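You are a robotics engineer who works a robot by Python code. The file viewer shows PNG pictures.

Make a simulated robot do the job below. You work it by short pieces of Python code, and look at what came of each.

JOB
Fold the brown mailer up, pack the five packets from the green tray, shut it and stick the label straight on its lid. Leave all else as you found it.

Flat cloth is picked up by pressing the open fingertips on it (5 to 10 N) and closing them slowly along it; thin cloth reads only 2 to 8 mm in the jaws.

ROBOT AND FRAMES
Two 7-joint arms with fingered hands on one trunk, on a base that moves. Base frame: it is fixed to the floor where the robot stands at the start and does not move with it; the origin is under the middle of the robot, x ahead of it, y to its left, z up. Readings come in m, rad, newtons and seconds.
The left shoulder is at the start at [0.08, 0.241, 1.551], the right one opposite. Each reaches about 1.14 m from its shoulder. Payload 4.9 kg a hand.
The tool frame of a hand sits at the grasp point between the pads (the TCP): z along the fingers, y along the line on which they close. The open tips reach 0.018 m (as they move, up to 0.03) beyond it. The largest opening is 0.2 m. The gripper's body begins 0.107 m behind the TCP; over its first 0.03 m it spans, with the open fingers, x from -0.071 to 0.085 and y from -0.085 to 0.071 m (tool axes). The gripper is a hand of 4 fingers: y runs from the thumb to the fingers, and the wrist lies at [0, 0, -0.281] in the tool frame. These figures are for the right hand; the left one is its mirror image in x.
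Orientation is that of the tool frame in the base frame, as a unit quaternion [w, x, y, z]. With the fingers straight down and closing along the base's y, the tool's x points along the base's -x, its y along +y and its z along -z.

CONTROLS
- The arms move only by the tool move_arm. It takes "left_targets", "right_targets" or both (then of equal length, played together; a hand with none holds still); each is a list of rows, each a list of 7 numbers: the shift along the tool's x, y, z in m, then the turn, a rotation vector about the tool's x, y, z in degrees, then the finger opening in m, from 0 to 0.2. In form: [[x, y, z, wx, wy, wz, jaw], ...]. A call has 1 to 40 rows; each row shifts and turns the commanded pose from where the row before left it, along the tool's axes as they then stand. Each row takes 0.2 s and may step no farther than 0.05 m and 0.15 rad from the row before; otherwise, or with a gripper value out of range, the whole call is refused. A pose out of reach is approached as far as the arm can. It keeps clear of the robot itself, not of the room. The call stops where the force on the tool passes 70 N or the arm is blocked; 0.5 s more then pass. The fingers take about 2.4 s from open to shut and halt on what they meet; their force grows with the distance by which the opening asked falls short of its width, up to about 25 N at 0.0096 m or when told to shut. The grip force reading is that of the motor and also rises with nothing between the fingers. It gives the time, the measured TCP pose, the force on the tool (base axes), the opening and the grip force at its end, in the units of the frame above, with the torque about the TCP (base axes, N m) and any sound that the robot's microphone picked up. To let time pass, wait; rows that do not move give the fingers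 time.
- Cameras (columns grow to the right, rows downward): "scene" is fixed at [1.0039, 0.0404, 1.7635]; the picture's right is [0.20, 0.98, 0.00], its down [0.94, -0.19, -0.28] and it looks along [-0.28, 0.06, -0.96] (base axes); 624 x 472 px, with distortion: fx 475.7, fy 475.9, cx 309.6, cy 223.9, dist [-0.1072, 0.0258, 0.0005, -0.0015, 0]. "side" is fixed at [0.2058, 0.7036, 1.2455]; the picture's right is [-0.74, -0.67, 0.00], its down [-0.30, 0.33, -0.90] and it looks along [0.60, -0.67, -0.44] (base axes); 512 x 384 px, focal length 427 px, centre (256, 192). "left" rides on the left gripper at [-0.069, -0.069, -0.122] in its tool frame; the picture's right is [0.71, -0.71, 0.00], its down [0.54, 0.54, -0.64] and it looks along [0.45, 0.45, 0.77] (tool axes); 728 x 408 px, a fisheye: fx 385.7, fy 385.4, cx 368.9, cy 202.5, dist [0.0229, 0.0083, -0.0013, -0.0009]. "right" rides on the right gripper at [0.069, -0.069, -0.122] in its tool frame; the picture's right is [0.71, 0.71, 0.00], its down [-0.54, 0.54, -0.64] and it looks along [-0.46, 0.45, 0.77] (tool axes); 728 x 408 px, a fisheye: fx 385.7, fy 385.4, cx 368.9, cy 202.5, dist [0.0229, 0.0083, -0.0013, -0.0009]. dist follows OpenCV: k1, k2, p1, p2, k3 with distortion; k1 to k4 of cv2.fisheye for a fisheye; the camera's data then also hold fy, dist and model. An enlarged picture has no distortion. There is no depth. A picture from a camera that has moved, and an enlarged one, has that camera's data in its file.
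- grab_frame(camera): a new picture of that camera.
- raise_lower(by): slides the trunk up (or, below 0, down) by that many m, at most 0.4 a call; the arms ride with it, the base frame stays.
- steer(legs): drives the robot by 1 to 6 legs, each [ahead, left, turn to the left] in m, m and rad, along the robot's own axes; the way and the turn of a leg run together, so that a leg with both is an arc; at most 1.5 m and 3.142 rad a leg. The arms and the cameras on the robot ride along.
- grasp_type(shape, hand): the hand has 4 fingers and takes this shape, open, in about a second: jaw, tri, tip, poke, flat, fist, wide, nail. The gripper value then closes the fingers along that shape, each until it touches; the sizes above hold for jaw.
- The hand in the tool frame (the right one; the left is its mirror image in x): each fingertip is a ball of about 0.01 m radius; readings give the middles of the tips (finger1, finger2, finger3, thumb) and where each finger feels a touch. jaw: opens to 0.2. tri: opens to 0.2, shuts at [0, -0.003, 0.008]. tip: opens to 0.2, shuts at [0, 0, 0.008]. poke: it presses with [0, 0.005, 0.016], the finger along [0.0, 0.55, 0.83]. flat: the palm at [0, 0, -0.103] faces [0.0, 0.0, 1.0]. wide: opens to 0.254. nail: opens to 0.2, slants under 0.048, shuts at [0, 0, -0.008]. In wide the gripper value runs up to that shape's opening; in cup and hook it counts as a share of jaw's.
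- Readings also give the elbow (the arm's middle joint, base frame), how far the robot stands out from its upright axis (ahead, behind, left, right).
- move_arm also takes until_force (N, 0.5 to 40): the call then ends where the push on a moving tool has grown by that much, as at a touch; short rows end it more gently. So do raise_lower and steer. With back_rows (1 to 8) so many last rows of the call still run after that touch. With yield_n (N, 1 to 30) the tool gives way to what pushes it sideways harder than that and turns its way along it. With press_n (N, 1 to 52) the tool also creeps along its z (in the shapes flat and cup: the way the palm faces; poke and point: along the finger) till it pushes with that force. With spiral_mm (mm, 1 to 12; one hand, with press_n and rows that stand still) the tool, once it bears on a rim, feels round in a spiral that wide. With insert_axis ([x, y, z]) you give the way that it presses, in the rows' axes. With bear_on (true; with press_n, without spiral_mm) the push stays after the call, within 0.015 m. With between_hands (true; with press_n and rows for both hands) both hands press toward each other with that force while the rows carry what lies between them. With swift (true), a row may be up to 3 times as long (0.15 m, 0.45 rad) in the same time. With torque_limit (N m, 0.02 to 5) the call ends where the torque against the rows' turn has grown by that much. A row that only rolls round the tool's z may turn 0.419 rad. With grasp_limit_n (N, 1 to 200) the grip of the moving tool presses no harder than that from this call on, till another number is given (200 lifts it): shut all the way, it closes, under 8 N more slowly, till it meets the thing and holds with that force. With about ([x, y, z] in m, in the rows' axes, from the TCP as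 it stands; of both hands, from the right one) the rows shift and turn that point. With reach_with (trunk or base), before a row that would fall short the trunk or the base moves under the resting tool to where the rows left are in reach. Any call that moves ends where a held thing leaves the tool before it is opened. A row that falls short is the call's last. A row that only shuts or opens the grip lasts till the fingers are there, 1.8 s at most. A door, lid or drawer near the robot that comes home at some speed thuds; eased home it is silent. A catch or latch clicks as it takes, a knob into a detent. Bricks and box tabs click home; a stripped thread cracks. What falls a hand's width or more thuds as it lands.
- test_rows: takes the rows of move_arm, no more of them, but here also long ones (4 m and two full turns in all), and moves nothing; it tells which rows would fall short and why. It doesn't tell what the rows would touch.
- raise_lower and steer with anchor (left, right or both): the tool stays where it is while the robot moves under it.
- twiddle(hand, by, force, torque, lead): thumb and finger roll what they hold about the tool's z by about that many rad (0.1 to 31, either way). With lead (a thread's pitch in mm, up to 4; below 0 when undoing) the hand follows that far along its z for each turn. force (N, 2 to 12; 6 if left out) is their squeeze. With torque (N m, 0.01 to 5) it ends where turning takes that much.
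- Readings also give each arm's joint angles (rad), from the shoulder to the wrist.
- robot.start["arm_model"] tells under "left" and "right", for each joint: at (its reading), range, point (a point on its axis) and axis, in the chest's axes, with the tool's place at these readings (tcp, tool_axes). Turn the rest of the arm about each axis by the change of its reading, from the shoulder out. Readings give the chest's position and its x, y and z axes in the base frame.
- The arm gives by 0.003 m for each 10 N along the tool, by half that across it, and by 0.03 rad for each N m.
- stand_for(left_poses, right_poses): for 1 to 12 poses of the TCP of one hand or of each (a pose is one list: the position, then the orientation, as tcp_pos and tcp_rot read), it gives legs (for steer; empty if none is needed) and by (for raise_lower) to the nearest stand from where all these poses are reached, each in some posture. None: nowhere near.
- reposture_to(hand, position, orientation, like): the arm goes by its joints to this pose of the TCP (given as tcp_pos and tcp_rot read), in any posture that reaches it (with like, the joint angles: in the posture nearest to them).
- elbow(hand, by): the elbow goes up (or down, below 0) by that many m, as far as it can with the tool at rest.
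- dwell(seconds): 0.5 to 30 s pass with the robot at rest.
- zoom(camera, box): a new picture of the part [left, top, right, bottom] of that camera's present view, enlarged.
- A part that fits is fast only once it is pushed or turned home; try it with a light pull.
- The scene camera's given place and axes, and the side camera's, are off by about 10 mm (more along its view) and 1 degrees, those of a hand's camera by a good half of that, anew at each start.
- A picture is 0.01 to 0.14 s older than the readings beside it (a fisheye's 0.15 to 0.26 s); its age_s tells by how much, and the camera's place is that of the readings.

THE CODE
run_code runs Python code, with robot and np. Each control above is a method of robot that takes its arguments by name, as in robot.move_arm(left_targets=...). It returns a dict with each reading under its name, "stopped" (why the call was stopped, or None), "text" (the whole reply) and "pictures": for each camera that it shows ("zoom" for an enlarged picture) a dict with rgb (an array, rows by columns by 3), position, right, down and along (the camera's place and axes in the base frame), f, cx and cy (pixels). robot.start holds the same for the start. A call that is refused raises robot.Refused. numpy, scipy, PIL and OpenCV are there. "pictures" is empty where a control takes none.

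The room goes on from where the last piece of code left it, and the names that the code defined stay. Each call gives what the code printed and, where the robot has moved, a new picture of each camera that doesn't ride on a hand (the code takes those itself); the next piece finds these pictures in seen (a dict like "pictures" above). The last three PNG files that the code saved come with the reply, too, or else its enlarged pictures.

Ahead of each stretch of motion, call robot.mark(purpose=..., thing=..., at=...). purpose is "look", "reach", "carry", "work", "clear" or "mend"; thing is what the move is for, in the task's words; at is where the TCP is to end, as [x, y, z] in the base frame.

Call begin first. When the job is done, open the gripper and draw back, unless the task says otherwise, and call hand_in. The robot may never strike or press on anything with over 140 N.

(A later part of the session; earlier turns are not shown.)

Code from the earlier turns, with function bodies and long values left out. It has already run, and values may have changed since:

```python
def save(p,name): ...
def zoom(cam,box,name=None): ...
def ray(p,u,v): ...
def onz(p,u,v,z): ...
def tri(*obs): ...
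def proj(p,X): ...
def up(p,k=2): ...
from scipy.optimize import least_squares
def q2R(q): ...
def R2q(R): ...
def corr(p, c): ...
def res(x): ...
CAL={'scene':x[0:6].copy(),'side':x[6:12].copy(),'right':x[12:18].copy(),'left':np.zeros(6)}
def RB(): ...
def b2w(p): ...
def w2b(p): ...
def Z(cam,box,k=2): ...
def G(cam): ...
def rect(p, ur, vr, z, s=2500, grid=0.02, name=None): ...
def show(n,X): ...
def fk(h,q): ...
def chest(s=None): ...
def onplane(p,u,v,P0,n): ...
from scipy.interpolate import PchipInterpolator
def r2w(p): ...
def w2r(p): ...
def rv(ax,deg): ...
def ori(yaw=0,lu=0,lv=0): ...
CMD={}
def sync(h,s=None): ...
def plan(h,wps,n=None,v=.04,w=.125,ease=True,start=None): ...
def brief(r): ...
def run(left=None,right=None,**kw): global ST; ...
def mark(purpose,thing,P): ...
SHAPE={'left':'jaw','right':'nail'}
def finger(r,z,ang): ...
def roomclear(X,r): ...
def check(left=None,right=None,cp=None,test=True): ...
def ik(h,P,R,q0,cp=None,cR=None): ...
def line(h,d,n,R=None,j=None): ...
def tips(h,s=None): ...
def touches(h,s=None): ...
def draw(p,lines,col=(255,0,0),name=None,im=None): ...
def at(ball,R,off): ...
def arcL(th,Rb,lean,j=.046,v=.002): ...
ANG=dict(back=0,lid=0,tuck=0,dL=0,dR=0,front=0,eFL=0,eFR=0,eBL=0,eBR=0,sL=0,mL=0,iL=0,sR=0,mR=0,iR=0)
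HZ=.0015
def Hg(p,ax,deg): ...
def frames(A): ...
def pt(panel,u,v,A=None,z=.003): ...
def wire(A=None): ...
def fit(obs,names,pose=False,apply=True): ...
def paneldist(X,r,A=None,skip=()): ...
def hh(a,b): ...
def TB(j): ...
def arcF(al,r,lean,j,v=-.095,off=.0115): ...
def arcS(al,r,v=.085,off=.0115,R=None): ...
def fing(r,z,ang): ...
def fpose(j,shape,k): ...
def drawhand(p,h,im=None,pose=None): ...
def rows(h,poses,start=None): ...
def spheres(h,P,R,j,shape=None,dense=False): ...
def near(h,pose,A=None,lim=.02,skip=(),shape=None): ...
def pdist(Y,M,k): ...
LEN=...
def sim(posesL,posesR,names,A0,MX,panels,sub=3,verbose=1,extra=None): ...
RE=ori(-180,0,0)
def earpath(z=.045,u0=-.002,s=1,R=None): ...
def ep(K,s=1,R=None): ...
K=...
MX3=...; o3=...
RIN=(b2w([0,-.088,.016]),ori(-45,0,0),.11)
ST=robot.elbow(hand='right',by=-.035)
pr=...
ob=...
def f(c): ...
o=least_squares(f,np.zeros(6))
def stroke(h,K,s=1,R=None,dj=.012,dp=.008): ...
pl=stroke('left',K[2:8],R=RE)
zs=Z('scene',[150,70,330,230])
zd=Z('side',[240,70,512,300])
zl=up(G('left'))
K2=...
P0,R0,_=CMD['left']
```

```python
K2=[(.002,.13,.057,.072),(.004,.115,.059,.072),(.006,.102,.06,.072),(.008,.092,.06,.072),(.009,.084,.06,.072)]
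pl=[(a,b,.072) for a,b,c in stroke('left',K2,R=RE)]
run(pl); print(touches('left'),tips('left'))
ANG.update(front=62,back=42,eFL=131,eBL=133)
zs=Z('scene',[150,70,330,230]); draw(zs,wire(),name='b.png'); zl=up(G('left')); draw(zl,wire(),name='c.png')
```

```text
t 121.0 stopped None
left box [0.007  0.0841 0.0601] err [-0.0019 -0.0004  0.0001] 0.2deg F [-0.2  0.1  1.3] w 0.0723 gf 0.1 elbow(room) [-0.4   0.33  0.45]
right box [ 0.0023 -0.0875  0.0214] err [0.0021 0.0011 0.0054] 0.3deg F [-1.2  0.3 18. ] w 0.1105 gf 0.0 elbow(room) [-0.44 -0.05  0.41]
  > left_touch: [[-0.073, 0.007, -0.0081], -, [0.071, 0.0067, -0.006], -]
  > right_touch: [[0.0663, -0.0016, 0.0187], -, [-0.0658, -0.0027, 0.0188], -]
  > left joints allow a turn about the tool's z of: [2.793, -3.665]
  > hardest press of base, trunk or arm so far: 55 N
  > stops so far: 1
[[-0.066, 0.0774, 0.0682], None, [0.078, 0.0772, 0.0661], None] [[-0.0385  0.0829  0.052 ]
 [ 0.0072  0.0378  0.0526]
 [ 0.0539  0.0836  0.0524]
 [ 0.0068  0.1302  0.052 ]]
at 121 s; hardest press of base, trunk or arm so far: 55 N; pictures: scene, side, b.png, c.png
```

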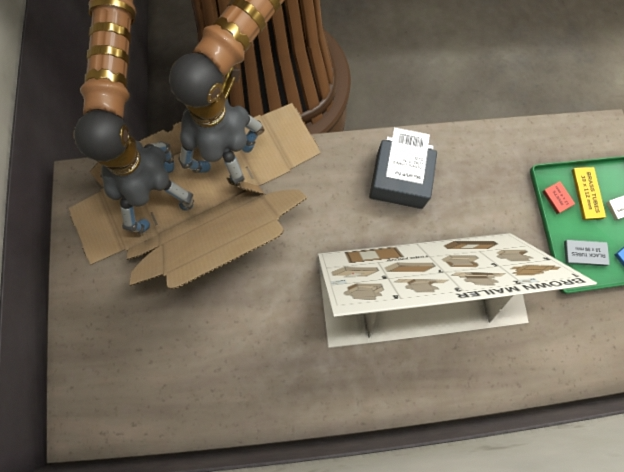

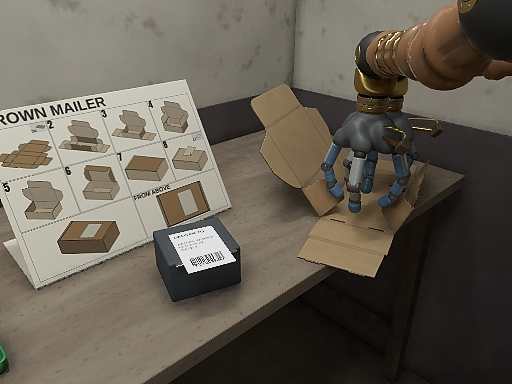

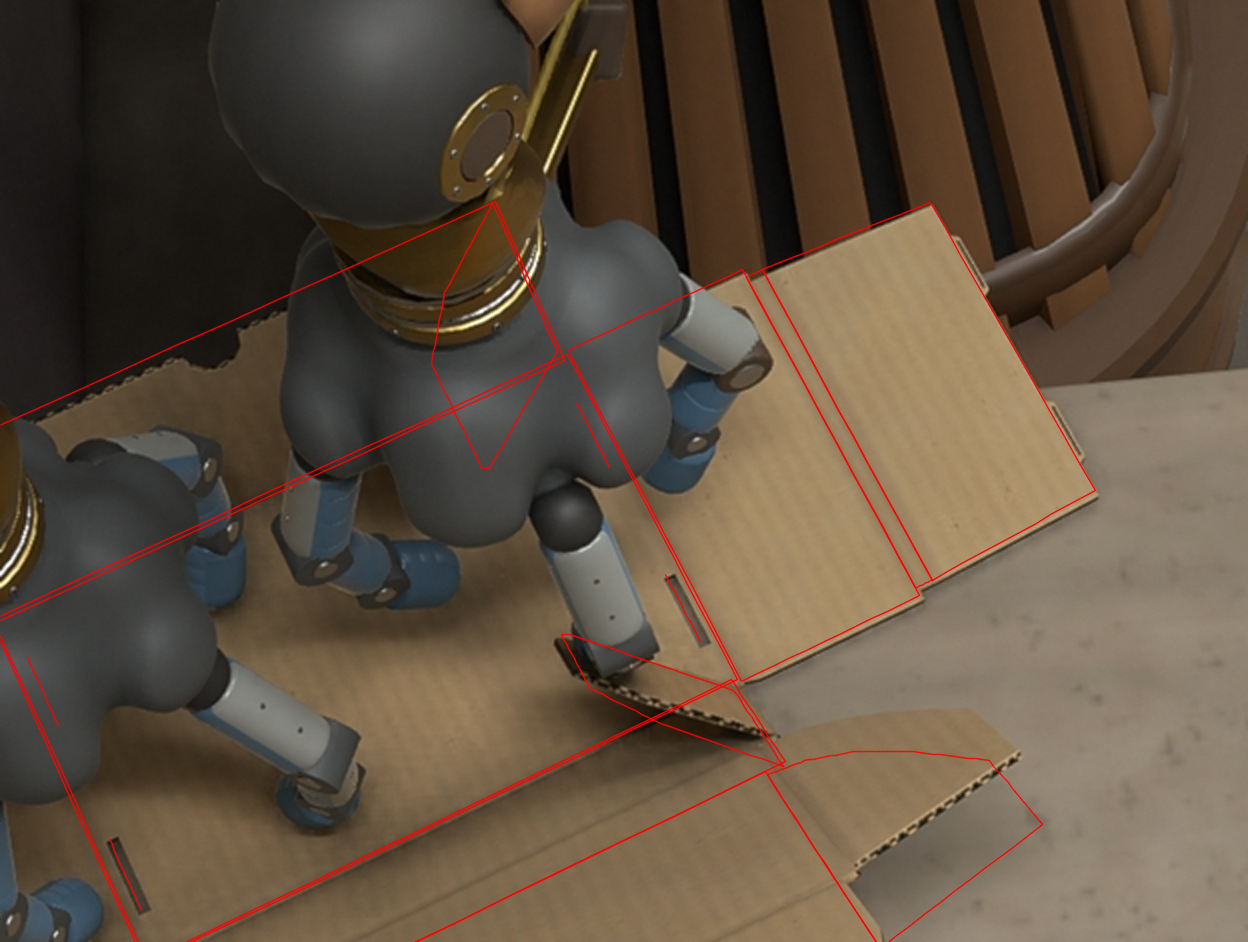

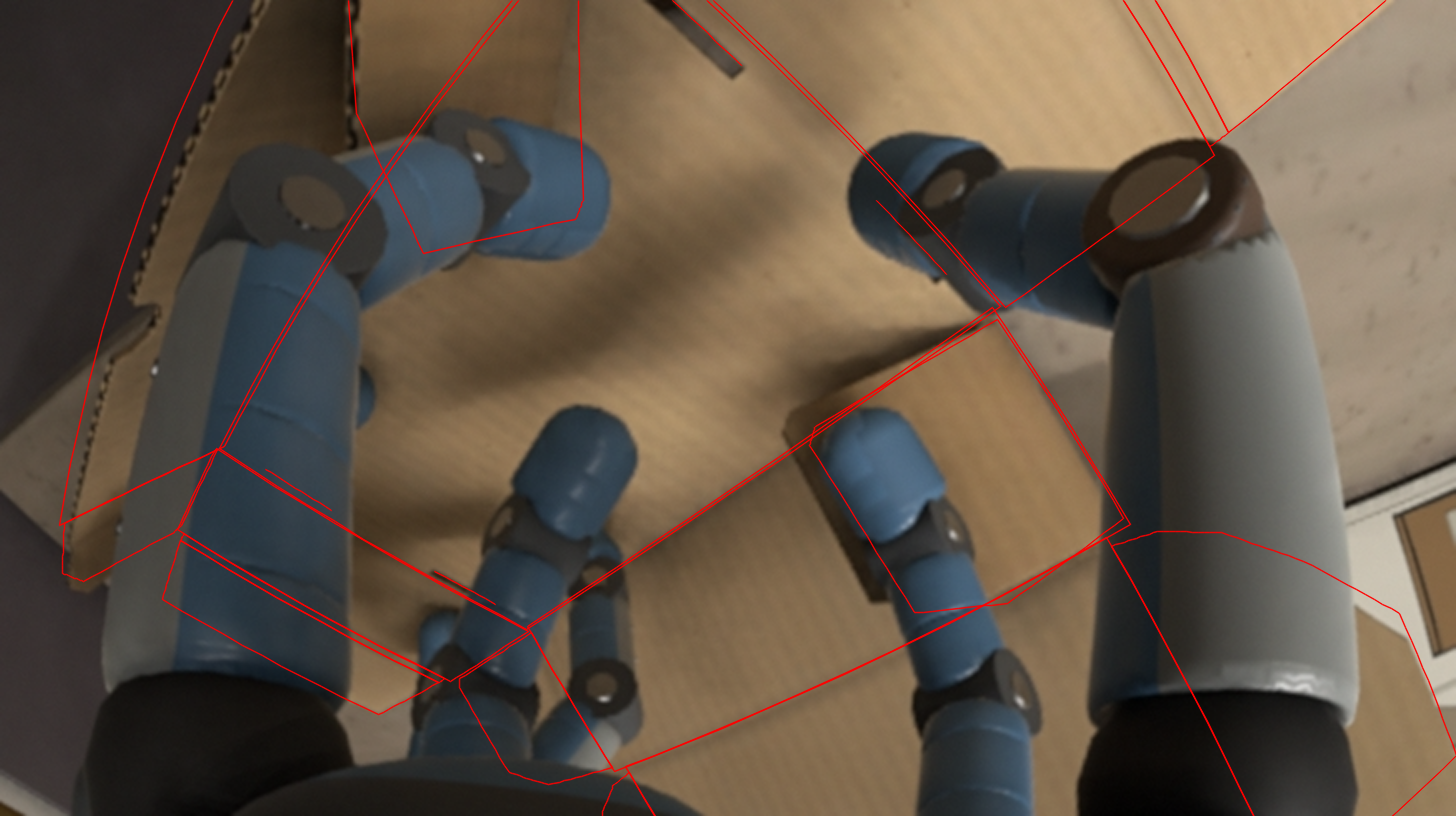

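```python
import inspect
p1=Z('scene',[50,50,340,310]); p2=Z('side',[240,70,512,300]); p3=G('left')
save(p1,'a.png'); save(p2,'b.png'); save(up(p3),'c.png')
```

```text
at 121 s; hardest press of base, trunk or arm so far: 55 N; pictures: a.png, b.png, c.png
```

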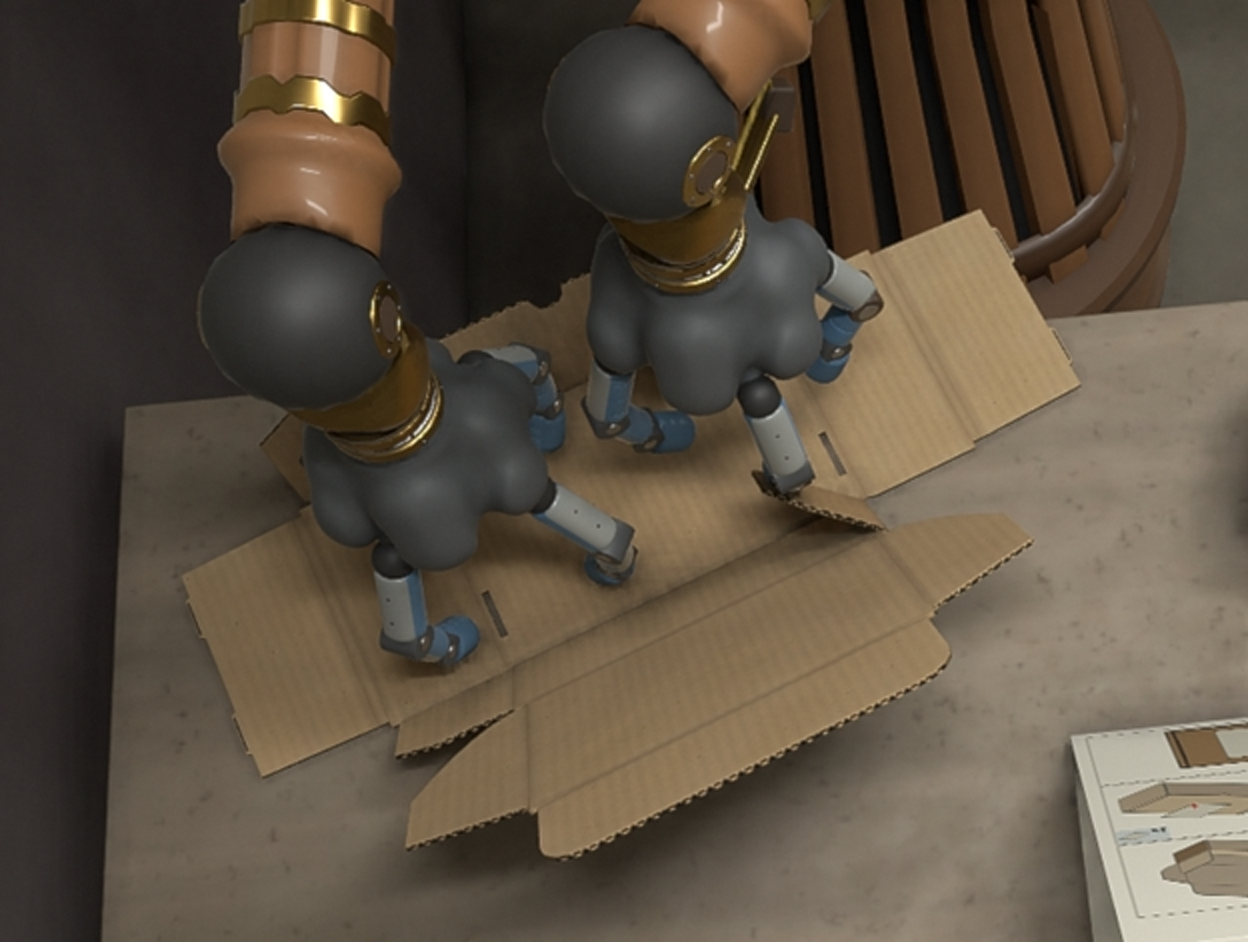

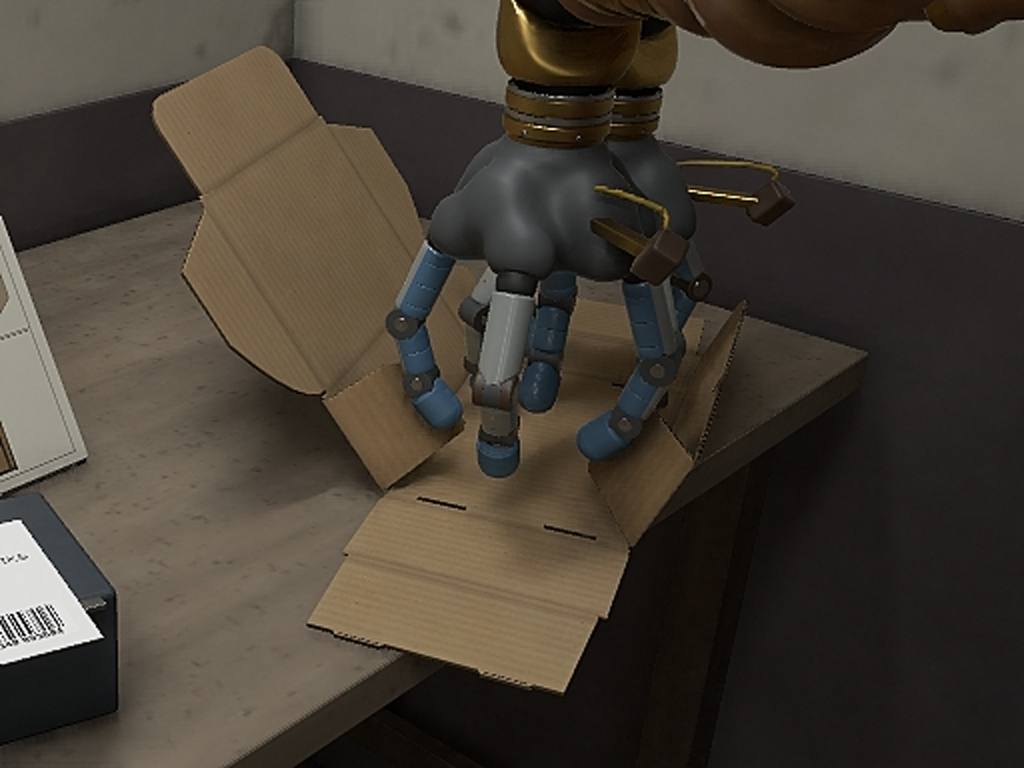

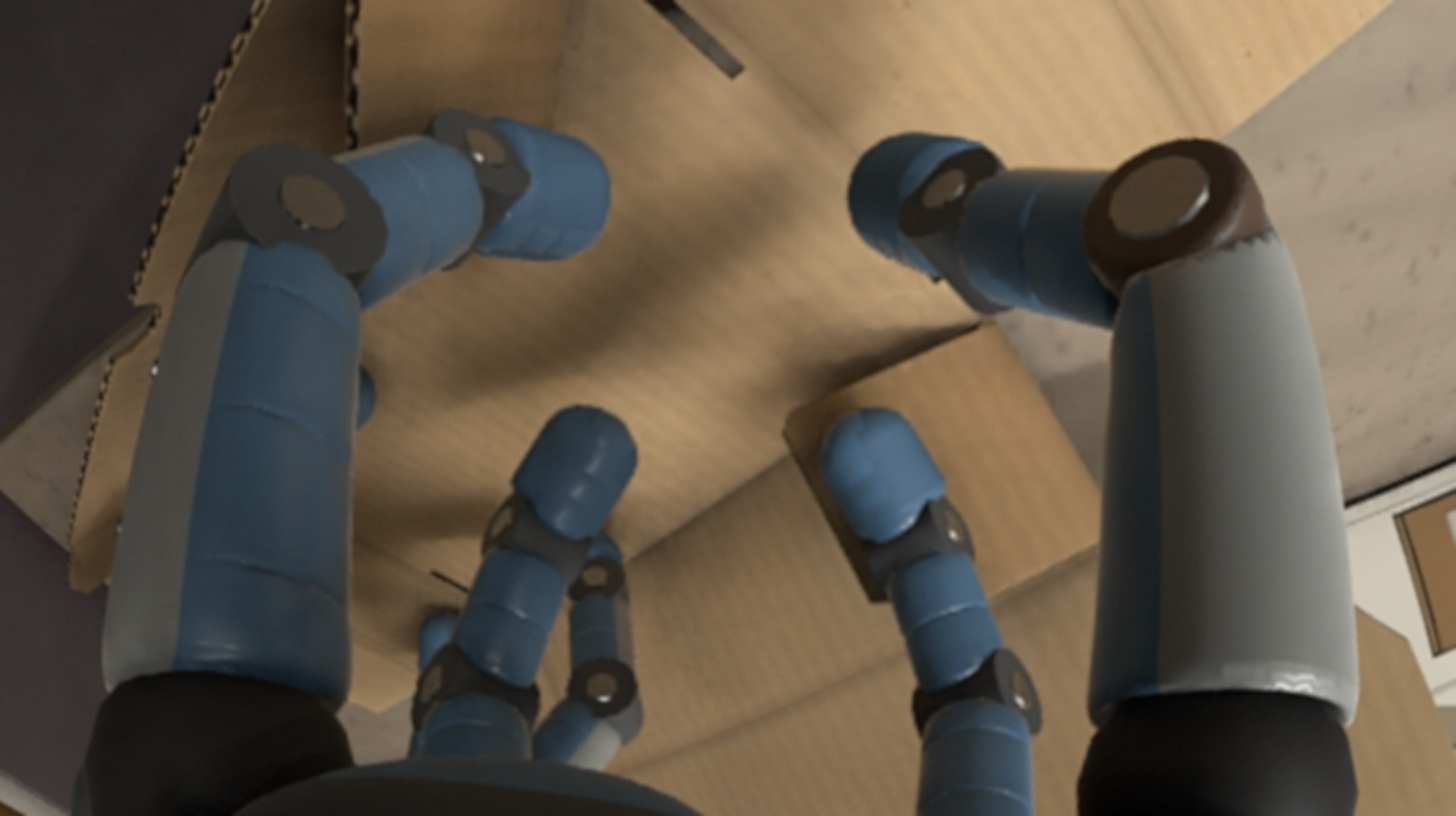

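```python
for j in (.0,.026,.06,.1,.14,.18,.22,.254):
    print(j,[np.round(x,3).tolist() for x in fing(*fpose(j,'wide',0))])
print(ST['text'])
print(robot.start['arm_model']['left'])
print(LEN,HZ)
```

```text
0.0 [[0.057, -0.109], [0.047, -0.048], [0.023, -0.013], [0.01, 0.008]]
0.026 [[0.057, -0.109], [0.06, -0.047], [0.034, -0.014], [0.023, 0.008]]
0.06 [[0.057, -0.109], [0.074, -0.049], [0.049, -0.015], [0.04, 0.008]]
0.1 [[0.057, -0.109], [0.085, -0.054], [0.065, -0.016], [0.06, 0.008]]
0.14 [[0.057, -0.109], [0.092, -0.058], [0.082, -0.017], [0.08, 0.008]]
0.18 [[0.057, -0.109], [0.093, -0.059], [0.099, -0.017], [0.1, 0.008]]
0.22 [[0.057, -0.109], [0.092, -0.058], [0.112, -0.02], [0.12, 0.004]]
0.254 [[0.057, -0.109], [0.101, -0.066], [0.122, -0.029], [0.137, -0.009]]
t: 121.0
left_tcp_pos: [0.5713, -0.0343, 0.8401]
left_tcp_rot: [0.0, 0.991, 0.135, 0.0]
left_contact_force: [-0.2, 0.0, 1.3]
left_torque: [-0.01, -0.01, 0.02]
left_grip_width: 0.0723
left_gripper_force: 0.1
left_shape: wide
left_fingertips: [[-0.0455, 0.0014, 0.0081], [0.0003, 0.0463, 0.0075], [0.0469, 0.0004, 0.0077], [-0.0004, -0.0461, 0.0081]]
left_touch: [[-0.073, 0.007, -0.0081], -, [0.071, 0.0067, -0.006], -]
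left_joint angles: [-0.389, 0.391, -0.511, 1.058, 0.188, -1.405, -0.466]
left_elbow: [0.2967, 0.2575, 1.2303]
right_tcp_pos: [0.6132, -0.2008, 0.8014]
right_tcp_rot: [-0.001, 0.252, 0.968, 0.002]
right_contact_force: [-1.2, 0.0, 18.0]
right_torque: [0.06, 0.14, -0.16]
right_grip_width: 0.1105
right_gripper_force: 0.0
right_shape: wide
right_fingertips: [[0.0663, -0.0008, 0.0079], [0.0002, 0.0654, 0.0078], [-0.0658, -0.0001, 0.0084], [-0.0003, -0.0635, 0.0085]]
right_touch: [[0.0663, -0.0016, 0.0187], -, [-0.0658, -0.0027, 0.0188], -]
right_joint angles: [-0.298, 0.152, 0.532, 1.274, -0.073, -1.403, -1.276]
right_elbow: [0.2201, -0.1216, 1.1913]
left joints allow a turn about the tool's z of: [2.793, -3.665]
trunk travel left (down, up): [-0.648, 0.192]
robot x, y, heading: [0.0335, 0.1084, 0.003]
stands out: [0.675, 0.3, 0.342, 0.412]
chest position: [0.038, 0.1106, 1.6303]
chest axes: [[1.0, 0.002, -0.0022], [-0.002, 1.0, 0.0006], [0.0022, -0.0006, 1.0]]
hardest press of base, trunk or arm so far: 55 N
stops so far: 1
{'at': [-0.12793, 0.11694, -0.01955, 1.89752, 0.00209, -2.01184, 1.71915], 'range': [[-1.8675, 1.8675], [-1.15192, 2.16421], [-2.56563, 2.56563], [0.03491, 2.56563], [-2.86234, 2.86234], [-2.00713, 2.00713], [-3.00197, 3.00197]], 'point': [[0.0753, 0.2416, 0.1106], [0.0756, 0.2416, 0.0003], [0.0915, 0.2395, -0.1329], [0.1693, 0.2287, -0.4388], [0.3048, 0.2085, -0.4191], [0.5552, 0.171, -0.2979], [0.5556, 0.171, -0.3679]], 'axis': [[-0.0028, 0.0004, 1.0], [-0.1276, -0.9918, 0.0], [-0.1186, 0.0153, 0.9928], [-0.1469, -0.9892, -0.0023], [-0.892, 0.1335, -0.4318], [-0.1478, -0.989, -0.0004], [-0.0055, 0.0005, 1.0]], 'slides': [False, False, False, False, False, False, False], 'tcp': [0.5568, 0.1709, -0.5786], 'tool_axes': [[-1.0, 0.0001, -0.0055], [0.0001, 1.0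, -0.0005], [0.0055, -0.0005, -1.0]]}
{'back': 0.236, 'front': 0.236, 'lid': 0.22, 'tuck': 0.21, 'dL': 0.14, 'dR': 0.14, 'eFL': 0.07, 'eFR': 0.07, 'eBL': 0.07, 'eBR': 0.07, 'sL': 0.155, 'sR': 0.155, 'mL': 0.148, 'mR': 0.148, 'iL': 0.148, 'iR': 0.148} 0.0015
at 121 s; hardest press of base, trunk or arm so far: 55 N; pictures: none, as the robot has not moved
```

```python
ANG.update(front=65,back=51,eFL=131,eBL=133)
draw(p1,wire(),name='a.png'); draw(p2,wire(),name='b.png'); draw(up(p3),wire(),name='c.png');
```

```text
at 121 s; hardest press of base, trunk or arm so far: 55 N; pictures: a.png, b.png, c.png
```

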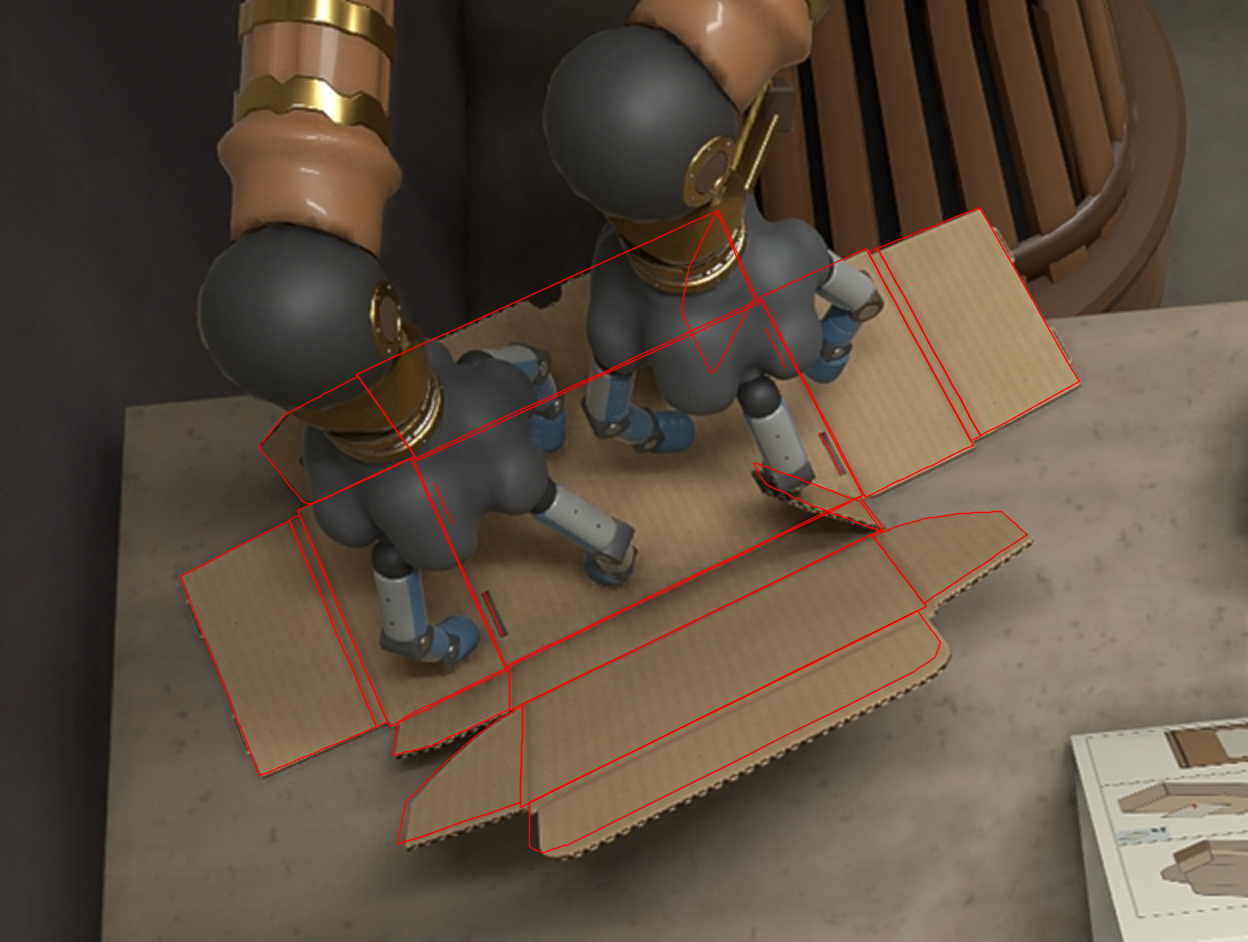

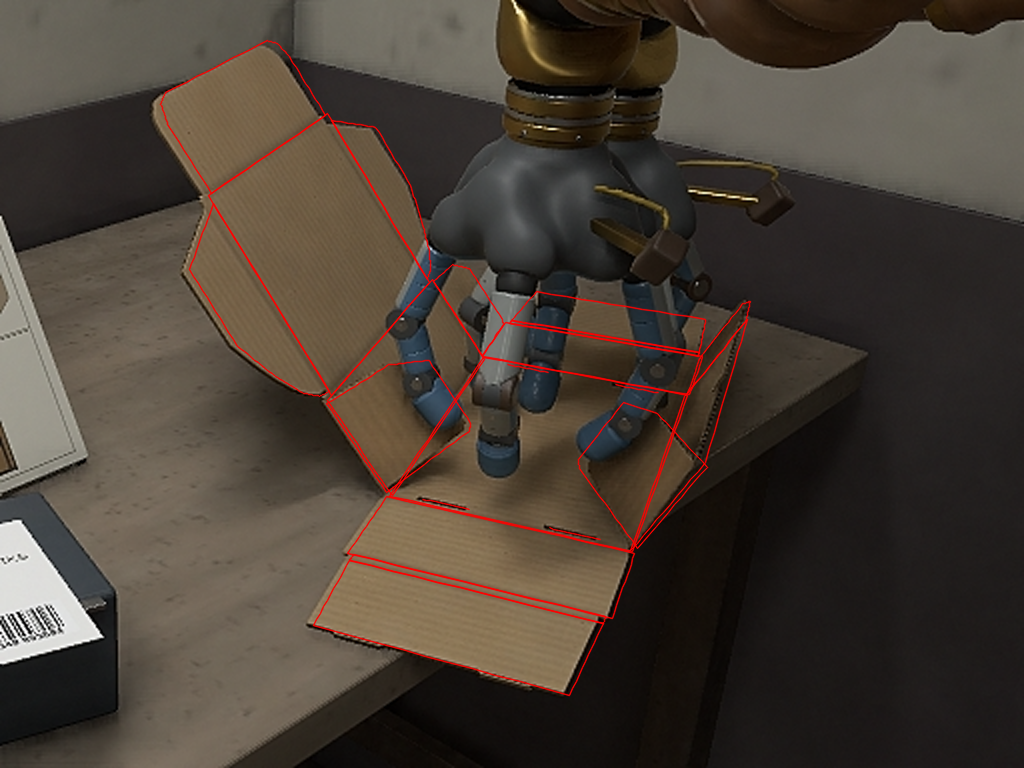

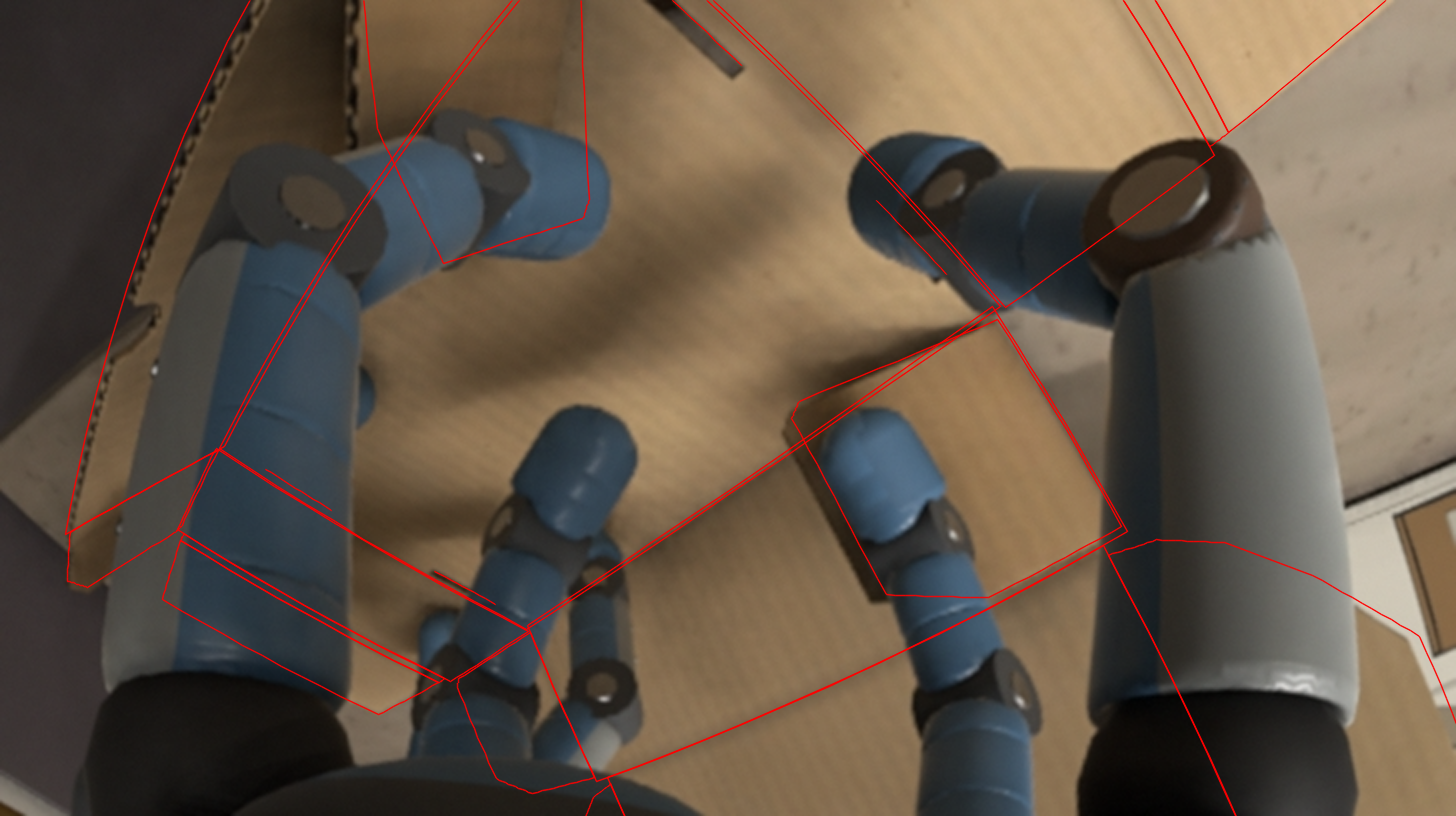

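```python
def tipoff(h,k,j):
    sx=1 if h=='right' else -1; dv=[(sx,0),(0,1),(-sx,0),(0,-1)][k]; t=fing(*fpose(j,SHAPE[h],k))[3]
    return np.array([dv[0]*t[0],dv[1]*t[0],t[1]])
def bp(h,k,ball,R,j): return (at(ball,R,tipoff(h,k,j)),R,j)
AR=dict(ANG); AR.update(front=69,back=50,eFL=68,eBL=68)
RH=ori(-135,0,15)
W1=[(b2w([.006,.14,.066]),RE,.072),(b2w([-.005,.19,.075]),ori(-176,0,0),.08),(b2w([-.06,.29,.065]),ori(-155,0,7),.17),
    bp('left',1,[-.03,.296,.025],RH,.254),bp('left',1,[-.028,.286,-.008],RH,.254)]
L1=plan('left',W1,n=20)
for i,p_ in enumerate(L1): print(i,np.round(w2b(p_[0]),3),round(p_[2],3),near('left',p_,AR,.02))
check(L1)
for b in ([-.025,.272,-.025],[-.025,.268,-.025],[-.025,.264,-.027]): print(b,near('left',bp('left',1,b,RH,.254),AR,.02))
```

```text
0 [0.009 0.096 0.061] 0.072 {'eBL': (0.008, 'thtip'), 'eFL': (0.019, 'thtip')}
1 [0.009 0.109 0.062] 0.072 {'eBL': (0.011, 'thtip'), 'eFL': (0.016, 'f1dip')}
2 [0.008 0.124 0.064] 0.072 {'eBL': (0.002, 'f3tip'), 'eFL': (0.002, 'f1dip')}
3 [0.006 0.14  0.066] 0.072 {'eBL': (-0.012, 'f3tip'), 'eFL': (-0.013, 'f1dip')}
4 [0.003 0.159 0.07 ] 0.075 {'eBL': (0.002, 'f3dip'), 'eFL': (0.005, 'f1d1')}
5 [-0.002  0.18   0.074] 0.078 {'eFL': (0.019, 'f2tip')}
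6 [-0.009  0.201  0.075] 0.089 {'eFL': (0.012, 'f2tip')}
7 [-0.019  0.223  0.074] 0.108 {'eFL': (0.013, 'f2tip')}
8 [-0.032  0.246  0.072] 0.128 {}
9 [-0.046  0.268  0.069] 0.149 {}
10 [-0.06   0.289  0.065] 0.169 {}
11 [-0.074  0.312  0.059] 0.186 {}
12 [-0.091  0.336  0.047] 0.202 {}
13 [-0.106  0.358  0.034] 0.216 {}
14 [-0.117  0.373  0.02 ] 0.229 {}
15 [-0.124  0.383  0.007] 0.241 {}
16 [-0.127  0.387 -0.005] 0.251 {'iL': (0.019, 'f2tip')}
17 [-0.127  0.386 -0.016] 0.254 {'iL': (0.012, 'f2tip')}
18 [-0.126  0.383 -0.029] 0.254 {'iL': (0.003, 'f2tip')}
19 [-0.125  0.377 -0.042] 0.254 {'iL': (0.001, 'f2tip')}
rows 20 {('right', 'table'): (-0.003, 0), 'hands': (0.033, 0)}
  q end {'left': array([-0.31, -0.38,  0.01,  1.57,  0.25, -1.06, -0.32]), 'right': array([ 0.15,  0.14,  0.  ,  1.24, -0.  , -1.39, -1.2 ])}
  test: every row is in reach
left fingertips at the last pose, as now bent (base frame): [[0.343, 0.171, 0.739], [0.405, 0.189, 0.739], [0.388, 0.25, 0.722], [0.325, 0.232, 0.722]]
[-0.025, 0.272, -0.025] {'iL': (0.001, 'f2dip')}
[-0.025, 0.268, -0.025] {'iL': (-0.002, 'f2dip')}
[-0.025, 0.264, -0.027] {'iL': (-0.003, 'f2m2')}
at 121 s; hardest press of base, trunk or arm so far: 55 N; pictures: scene, side
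```

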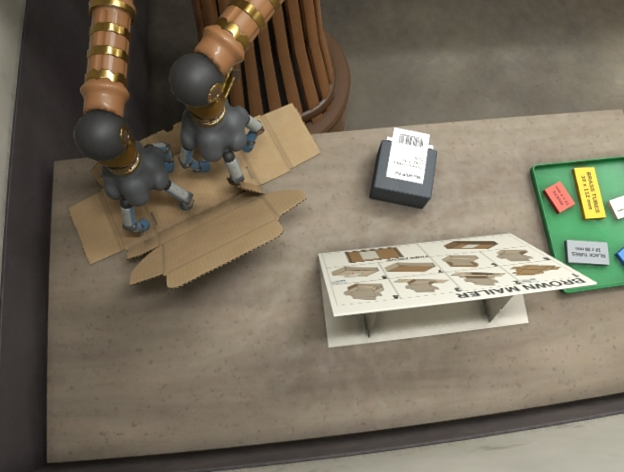

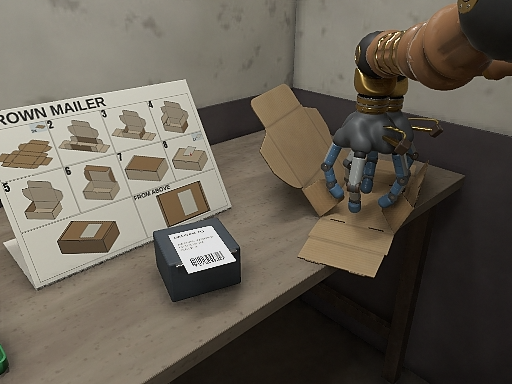

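```python
W1=[(b2w([.006,.14,.066]),RE,.072),(b2w([-.001,.195,.075]),ori(-176,0,0),.08),(b2w([-.055,.295,.065]),ori(-155,0,7),.17),
    bp('left',1,[-.03,.299,.025],RH,.254),bp('left',1,[-.029,.296,-.004],RH,.254)]
L1=plan('left',W1,n=19)
print([min([v[0] for v in near('left',p_,AR,.05).values()]+[.05]) for p_ in L1])
mark('reach','left side flap of the mailer',L1[-1][0])
run(L1)
print(tips('left'))
p1=Z('scene',[50,50,340,310]); p2=Z('side',[240,70,512,300]); p3=G('left')
ANG.update(AR)
draw(p1,wire(),name='a.png'); draw(p2,wire(),name='b.png'); draw(up(p3),wire(),name='c.png');
```

```text
[0.009, 0.012, -0.0, -0.013, 0.008, 0.019, 0.018, 0.022, 0.031, 0.044, 0.05, 0.047, 0.038, 0.03, 0.024, 0.022, 0.019, 0.011, 0.008]
t 125.3 stopped None
left box [-0.1247  0.3881 -0.037 ] err [0.0009 0.0012 0.0008] 0.4deg F [-0.7 -0.4  0.5] w 0.2059 gf 0.2 elbow(room) [-0.73  0.38  0.43]
right box [ 0.0027 -0.0876  0.0216] err [0.0025 0.0011 0.0056] 0.2deg F [-1.5 -1.9 16.6] w 0.1101 gf 0.1 elbow(room) [-0.44 -0.05  0.41]
  > right_touch: [[0.065, -0.0008, 0.019], -, [-0.0657, -0.0005, 0.0191], -]
  > left joints allow a turn about the tool's z of: [3.665, -0.349]
  > hardest press of base, trunk or arm so far: 55 N
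  > stops so far: 1
[[-0.2093  0.3063 -0.0176]
 [-0.0415  0.3055 -0.0178]
 [-0.0403  0.4685 -0.0611]
 [-0.2062  0.4676 -0.0613]]
at 126 s; hardest press of base, trunk or arm so far: 55 N; pictures: scene, side, a.png, b.png, c.png
```

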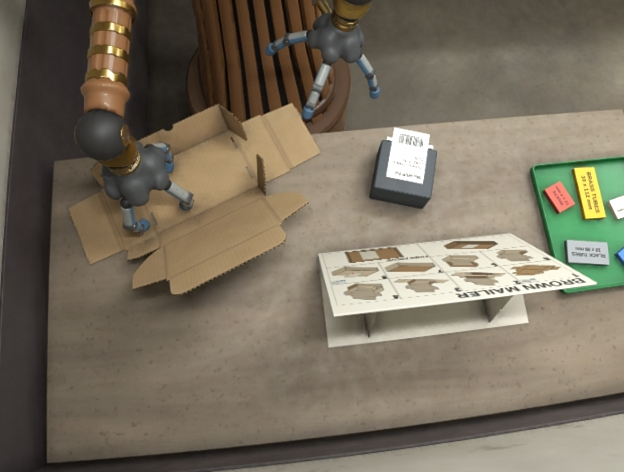

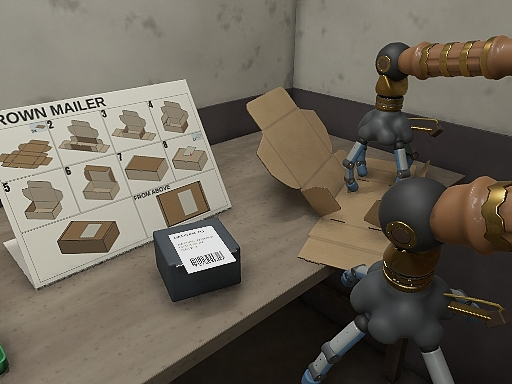

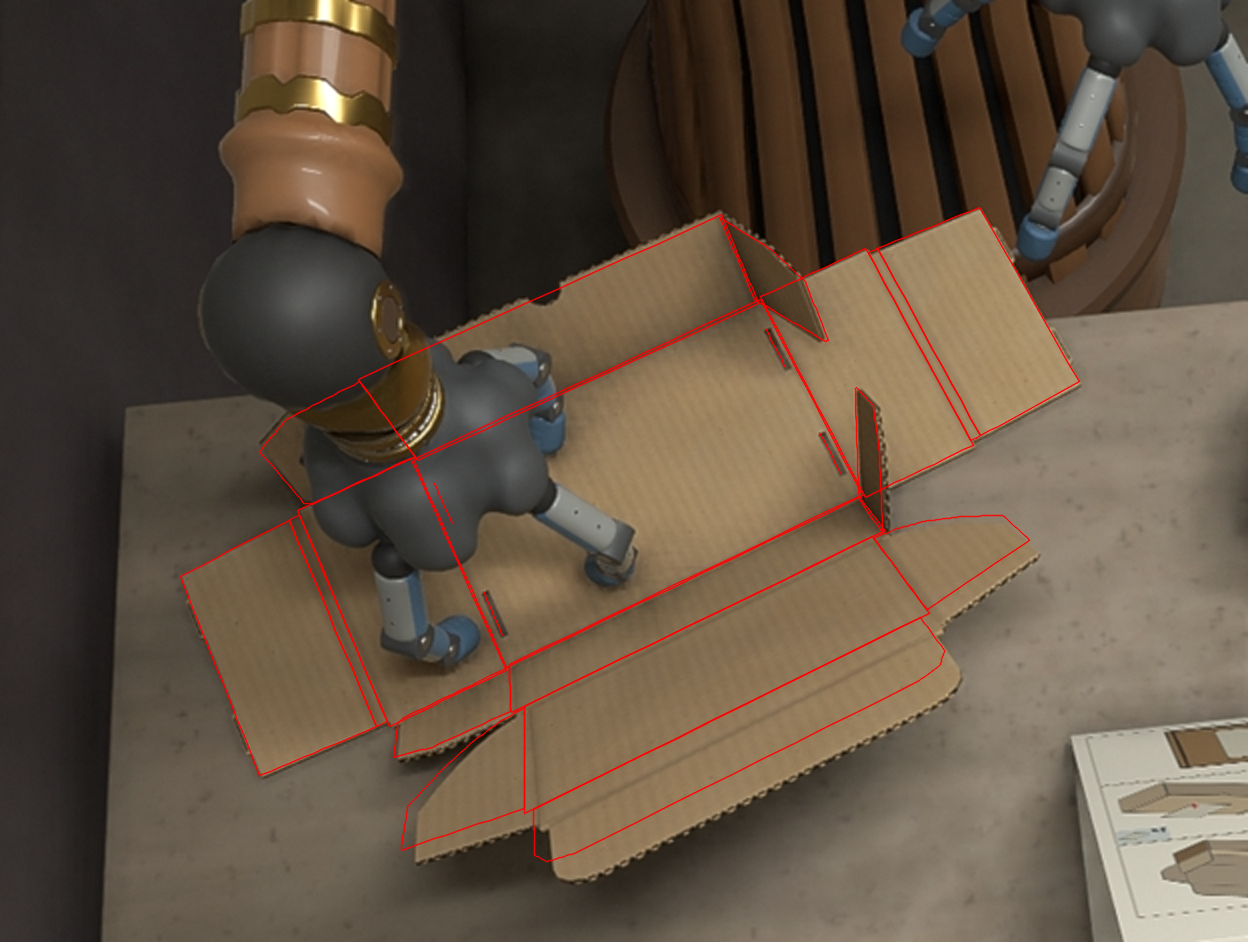

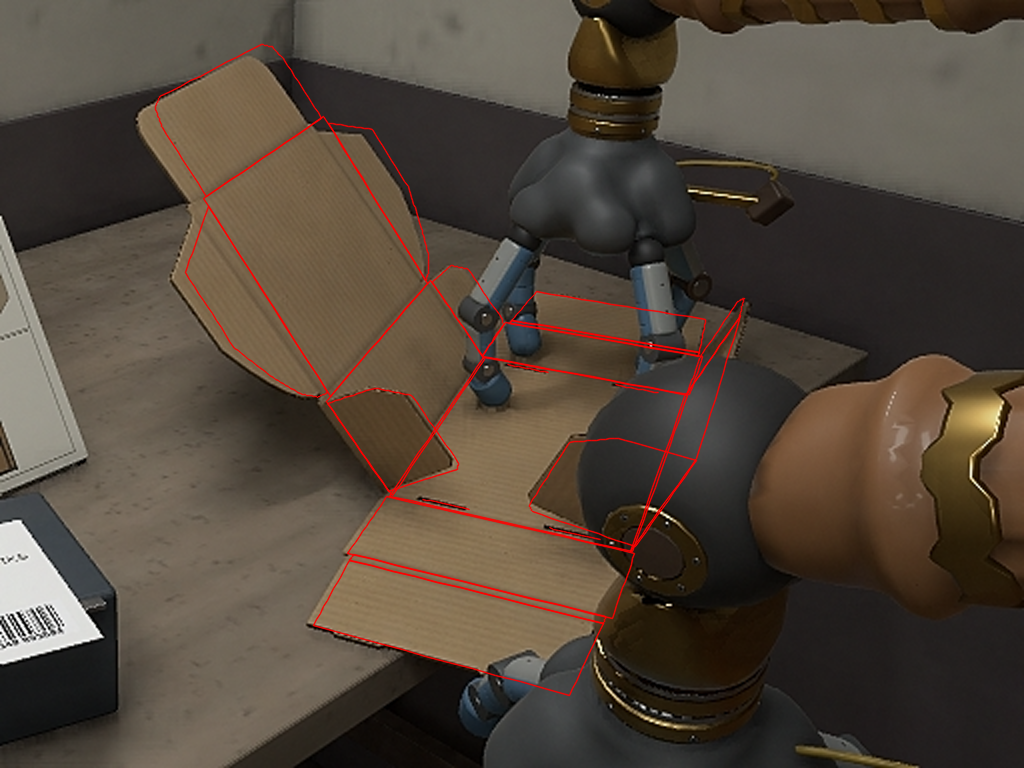

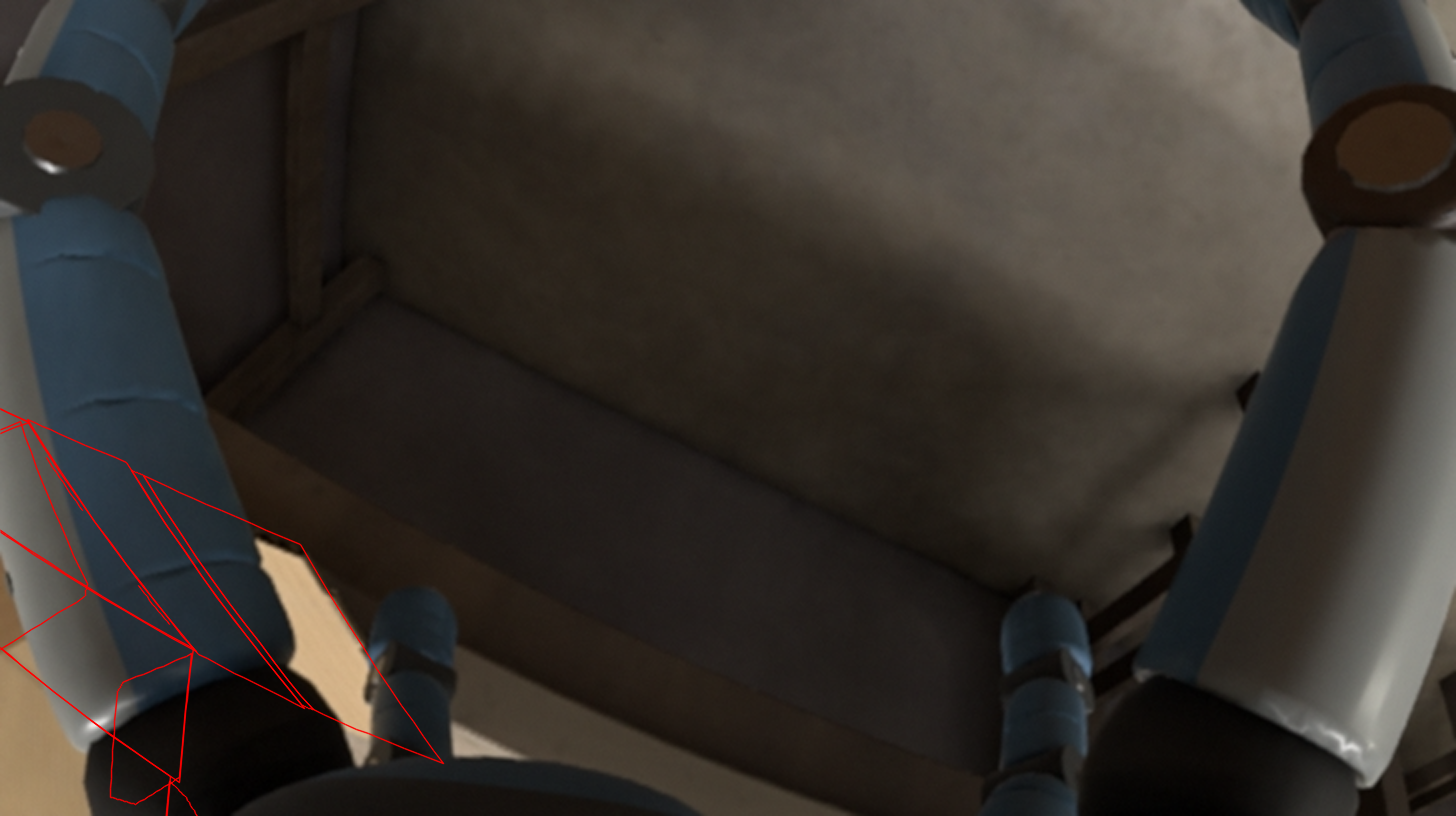

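```python
g=robot.grab_frame(camera='left'); print(g['t'],g['left_grip_width'],tips('left',g)); ST.update({k:v for k,v in g.items() if k.startswith(('left_','right_'))})
ANG['back']=47
from scipy.optimize import brentq
def onflap(h,k,S,A,R,j,ub,d,gap=0):
    "pose with ball k behind the side flap S ('L'/'R') at distance d from its base crease, just touching"
    s=1 if S=='L' else -1; F=frames(A); M=F['i'+S]
    def pose(n): return bp(h,k,(M@[ub,s*(.121+d),-n,1])[:3],R,j)
    def f(n):
        X,r=spheres(h,*pose(n),dense=True); Y=w2b(X)
        return min((pdist(Y,F[p+S],p+S)-r).min() for p in 'smi')-gap
    ns=np.arange(.09,.005,-.002)
    for n in ns:
        if f(n)<0: break
    n=brentq(f,n,n+.002) if f(n)<0<f(n+.002) else n
    return pose(n),n
SCH=[(0,0,15,.254,-.025,.143),(10,4,15,.254,-.02,.136),(25,5,14,.254,-.008,.127),(40,4,11,.245,.008,.121),(55,4,6,.21,.025,.121),(70,5,2,.165,.038,.124),(85,7,0,.125,.043,.128),(100,8,0,.1,.043,.132)]
WL=[]
for th,e,ln,j,ub,d in SCH:
    A=dict(ANG,sL=th,mL=e,iL=e*.8,eFL=max(68,th),eBL=max(68,th)); p_,n=onflap('left',1,'L',A,ori(-135,0,ln),j,ub,d); WL.append(p_)
    print(th,'n',round(n,3),'tcp',np.round(w2b(p_[0]),3),'ball',np.round(w2b(p_[0]+p_[1]@tipoff('left',1,j)),3),near('left',p_,A,.012),hh(p_,CMD['right']))
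```

```text
Traceback (most recent call last):
  File "code77", line 1, in <module>
    g=robot.grab_frame(camera='left'); print(g['t'],g['left_grip_width'],tips('left',g)); ST.update({k:v for k,v in g.items() if k.startswith(('left_','right_'))})
                                             ~^^^^^
KeyError: 't'
at 126 s; hardest press of base, trunk or arm so far: 55 N; pictures: none, as the robot has not moved
```

```python
ANG['back']=47
from scipy.optimize import brentq
def onflap(h,k,S,A,R,j,ub,d,gap=0):
    "pose with ball k behind the side flap S ('L'/'R') at distance d from its base crease, just touching"
    s=1 if S=='L' else -1; F=frames(A); M=F['i'+S]
    def pose(n): return bp(h,k,(M@[ub,s*(.121+d),-n,1])[:3],R,j)
    def f(n):
        X,r=spheres(h,*pose(n),dense=True); Y=w2b(X)
        return min((pdist(Y,F[p+S],p+S)-r).min() for p in 'smi')-gap
    ns=np.arange(.09,.005,-.002)
    for n in ns:
        if f(n)<0: break
    n=brentq(f,n,n+.002) if f(n)<0<f(n+.002) else n
    return pose(n),n
SCH=[(0,0,15,.254,-.025,.143),(10,4,15,.254,-.02,.136),(25,5,14,.254,-.008,.127),(40,4,11,.245,.008,.121),(55,4,6,.21,.025,.121),(70,5,2,.165,.038,.124),(85,7,0,.125,.043,.128),(100,8,0,.1,.043,.132)]
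WL=[]
for th,e,ln,j,ub,d in SCH:
    A=dict(ANG,sL=th,mL=e,iL=e*.8,eFL=max(68,th),eBL=max(68,th)); p_,n=onflap('left',1,'L',A,ori(-135,0,ln),j,ub,d); WL.append(p_)
    print(th,'n',round(n,3),'tcp',np.round(w2b(p_[0]),3),'ball',np.round(w2b(p_[0]+p_[1]@tipoff('left',1,j)),3),near('left',p_,A,.012),hh(p_,CMD['right']))
save(drawhand(p1,'left',pose=CMD['left']),'a.png')
```

```text
0 n 0.032 tcp [-0.122  0.355 -0.066] ball [-0.025  0.264 -0.032] {'iL': (0.0, 'f2m2')} 0.284
10 n 0.025 tcp [-0.117  0.352 -0.027] ball [-0.02   0.261  0.007] {'iL': (-0.0, 'f2m2')} 0.272
25 n 0.02 tcp [-0.105  0.336  0.012] ball [-0.008  0.244  0.044] {'iL': (0.0, 'f2m2')} 0.251
40 n 0.016 tcp [-0.086  0.314  0.049] ball [0.008 0.223 0.071] {'iL': (-0.0, 'f2m2')} 0.229
55 n 0.018 tcp [-0.056  0.284  0.093] ball [0.025 0.203 0.094] {'iL': (-0.0, 'f2dip')} 0.207
70 n 0.016 tcp [-0.027  0.239  0.122] ball [0.038 0.174 0.117] {'iL': (0.0, 'f2m2')} 0.181
85 n 0.011 tcp [-0.008  0.185  0.138] ball [0.043 0.134 0.13 ] {'iL': (0.0, 'f1dip')} 0.143
100 n 0.011 tcp [0.001 0.139 0.141] ball [0.043 0.097 0.133] {'iL': (-0.0, 'f1tip')} 0.106
at 126 s; hardest press of base, trunk or arm so far: 55 N; pictures: a.png
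```

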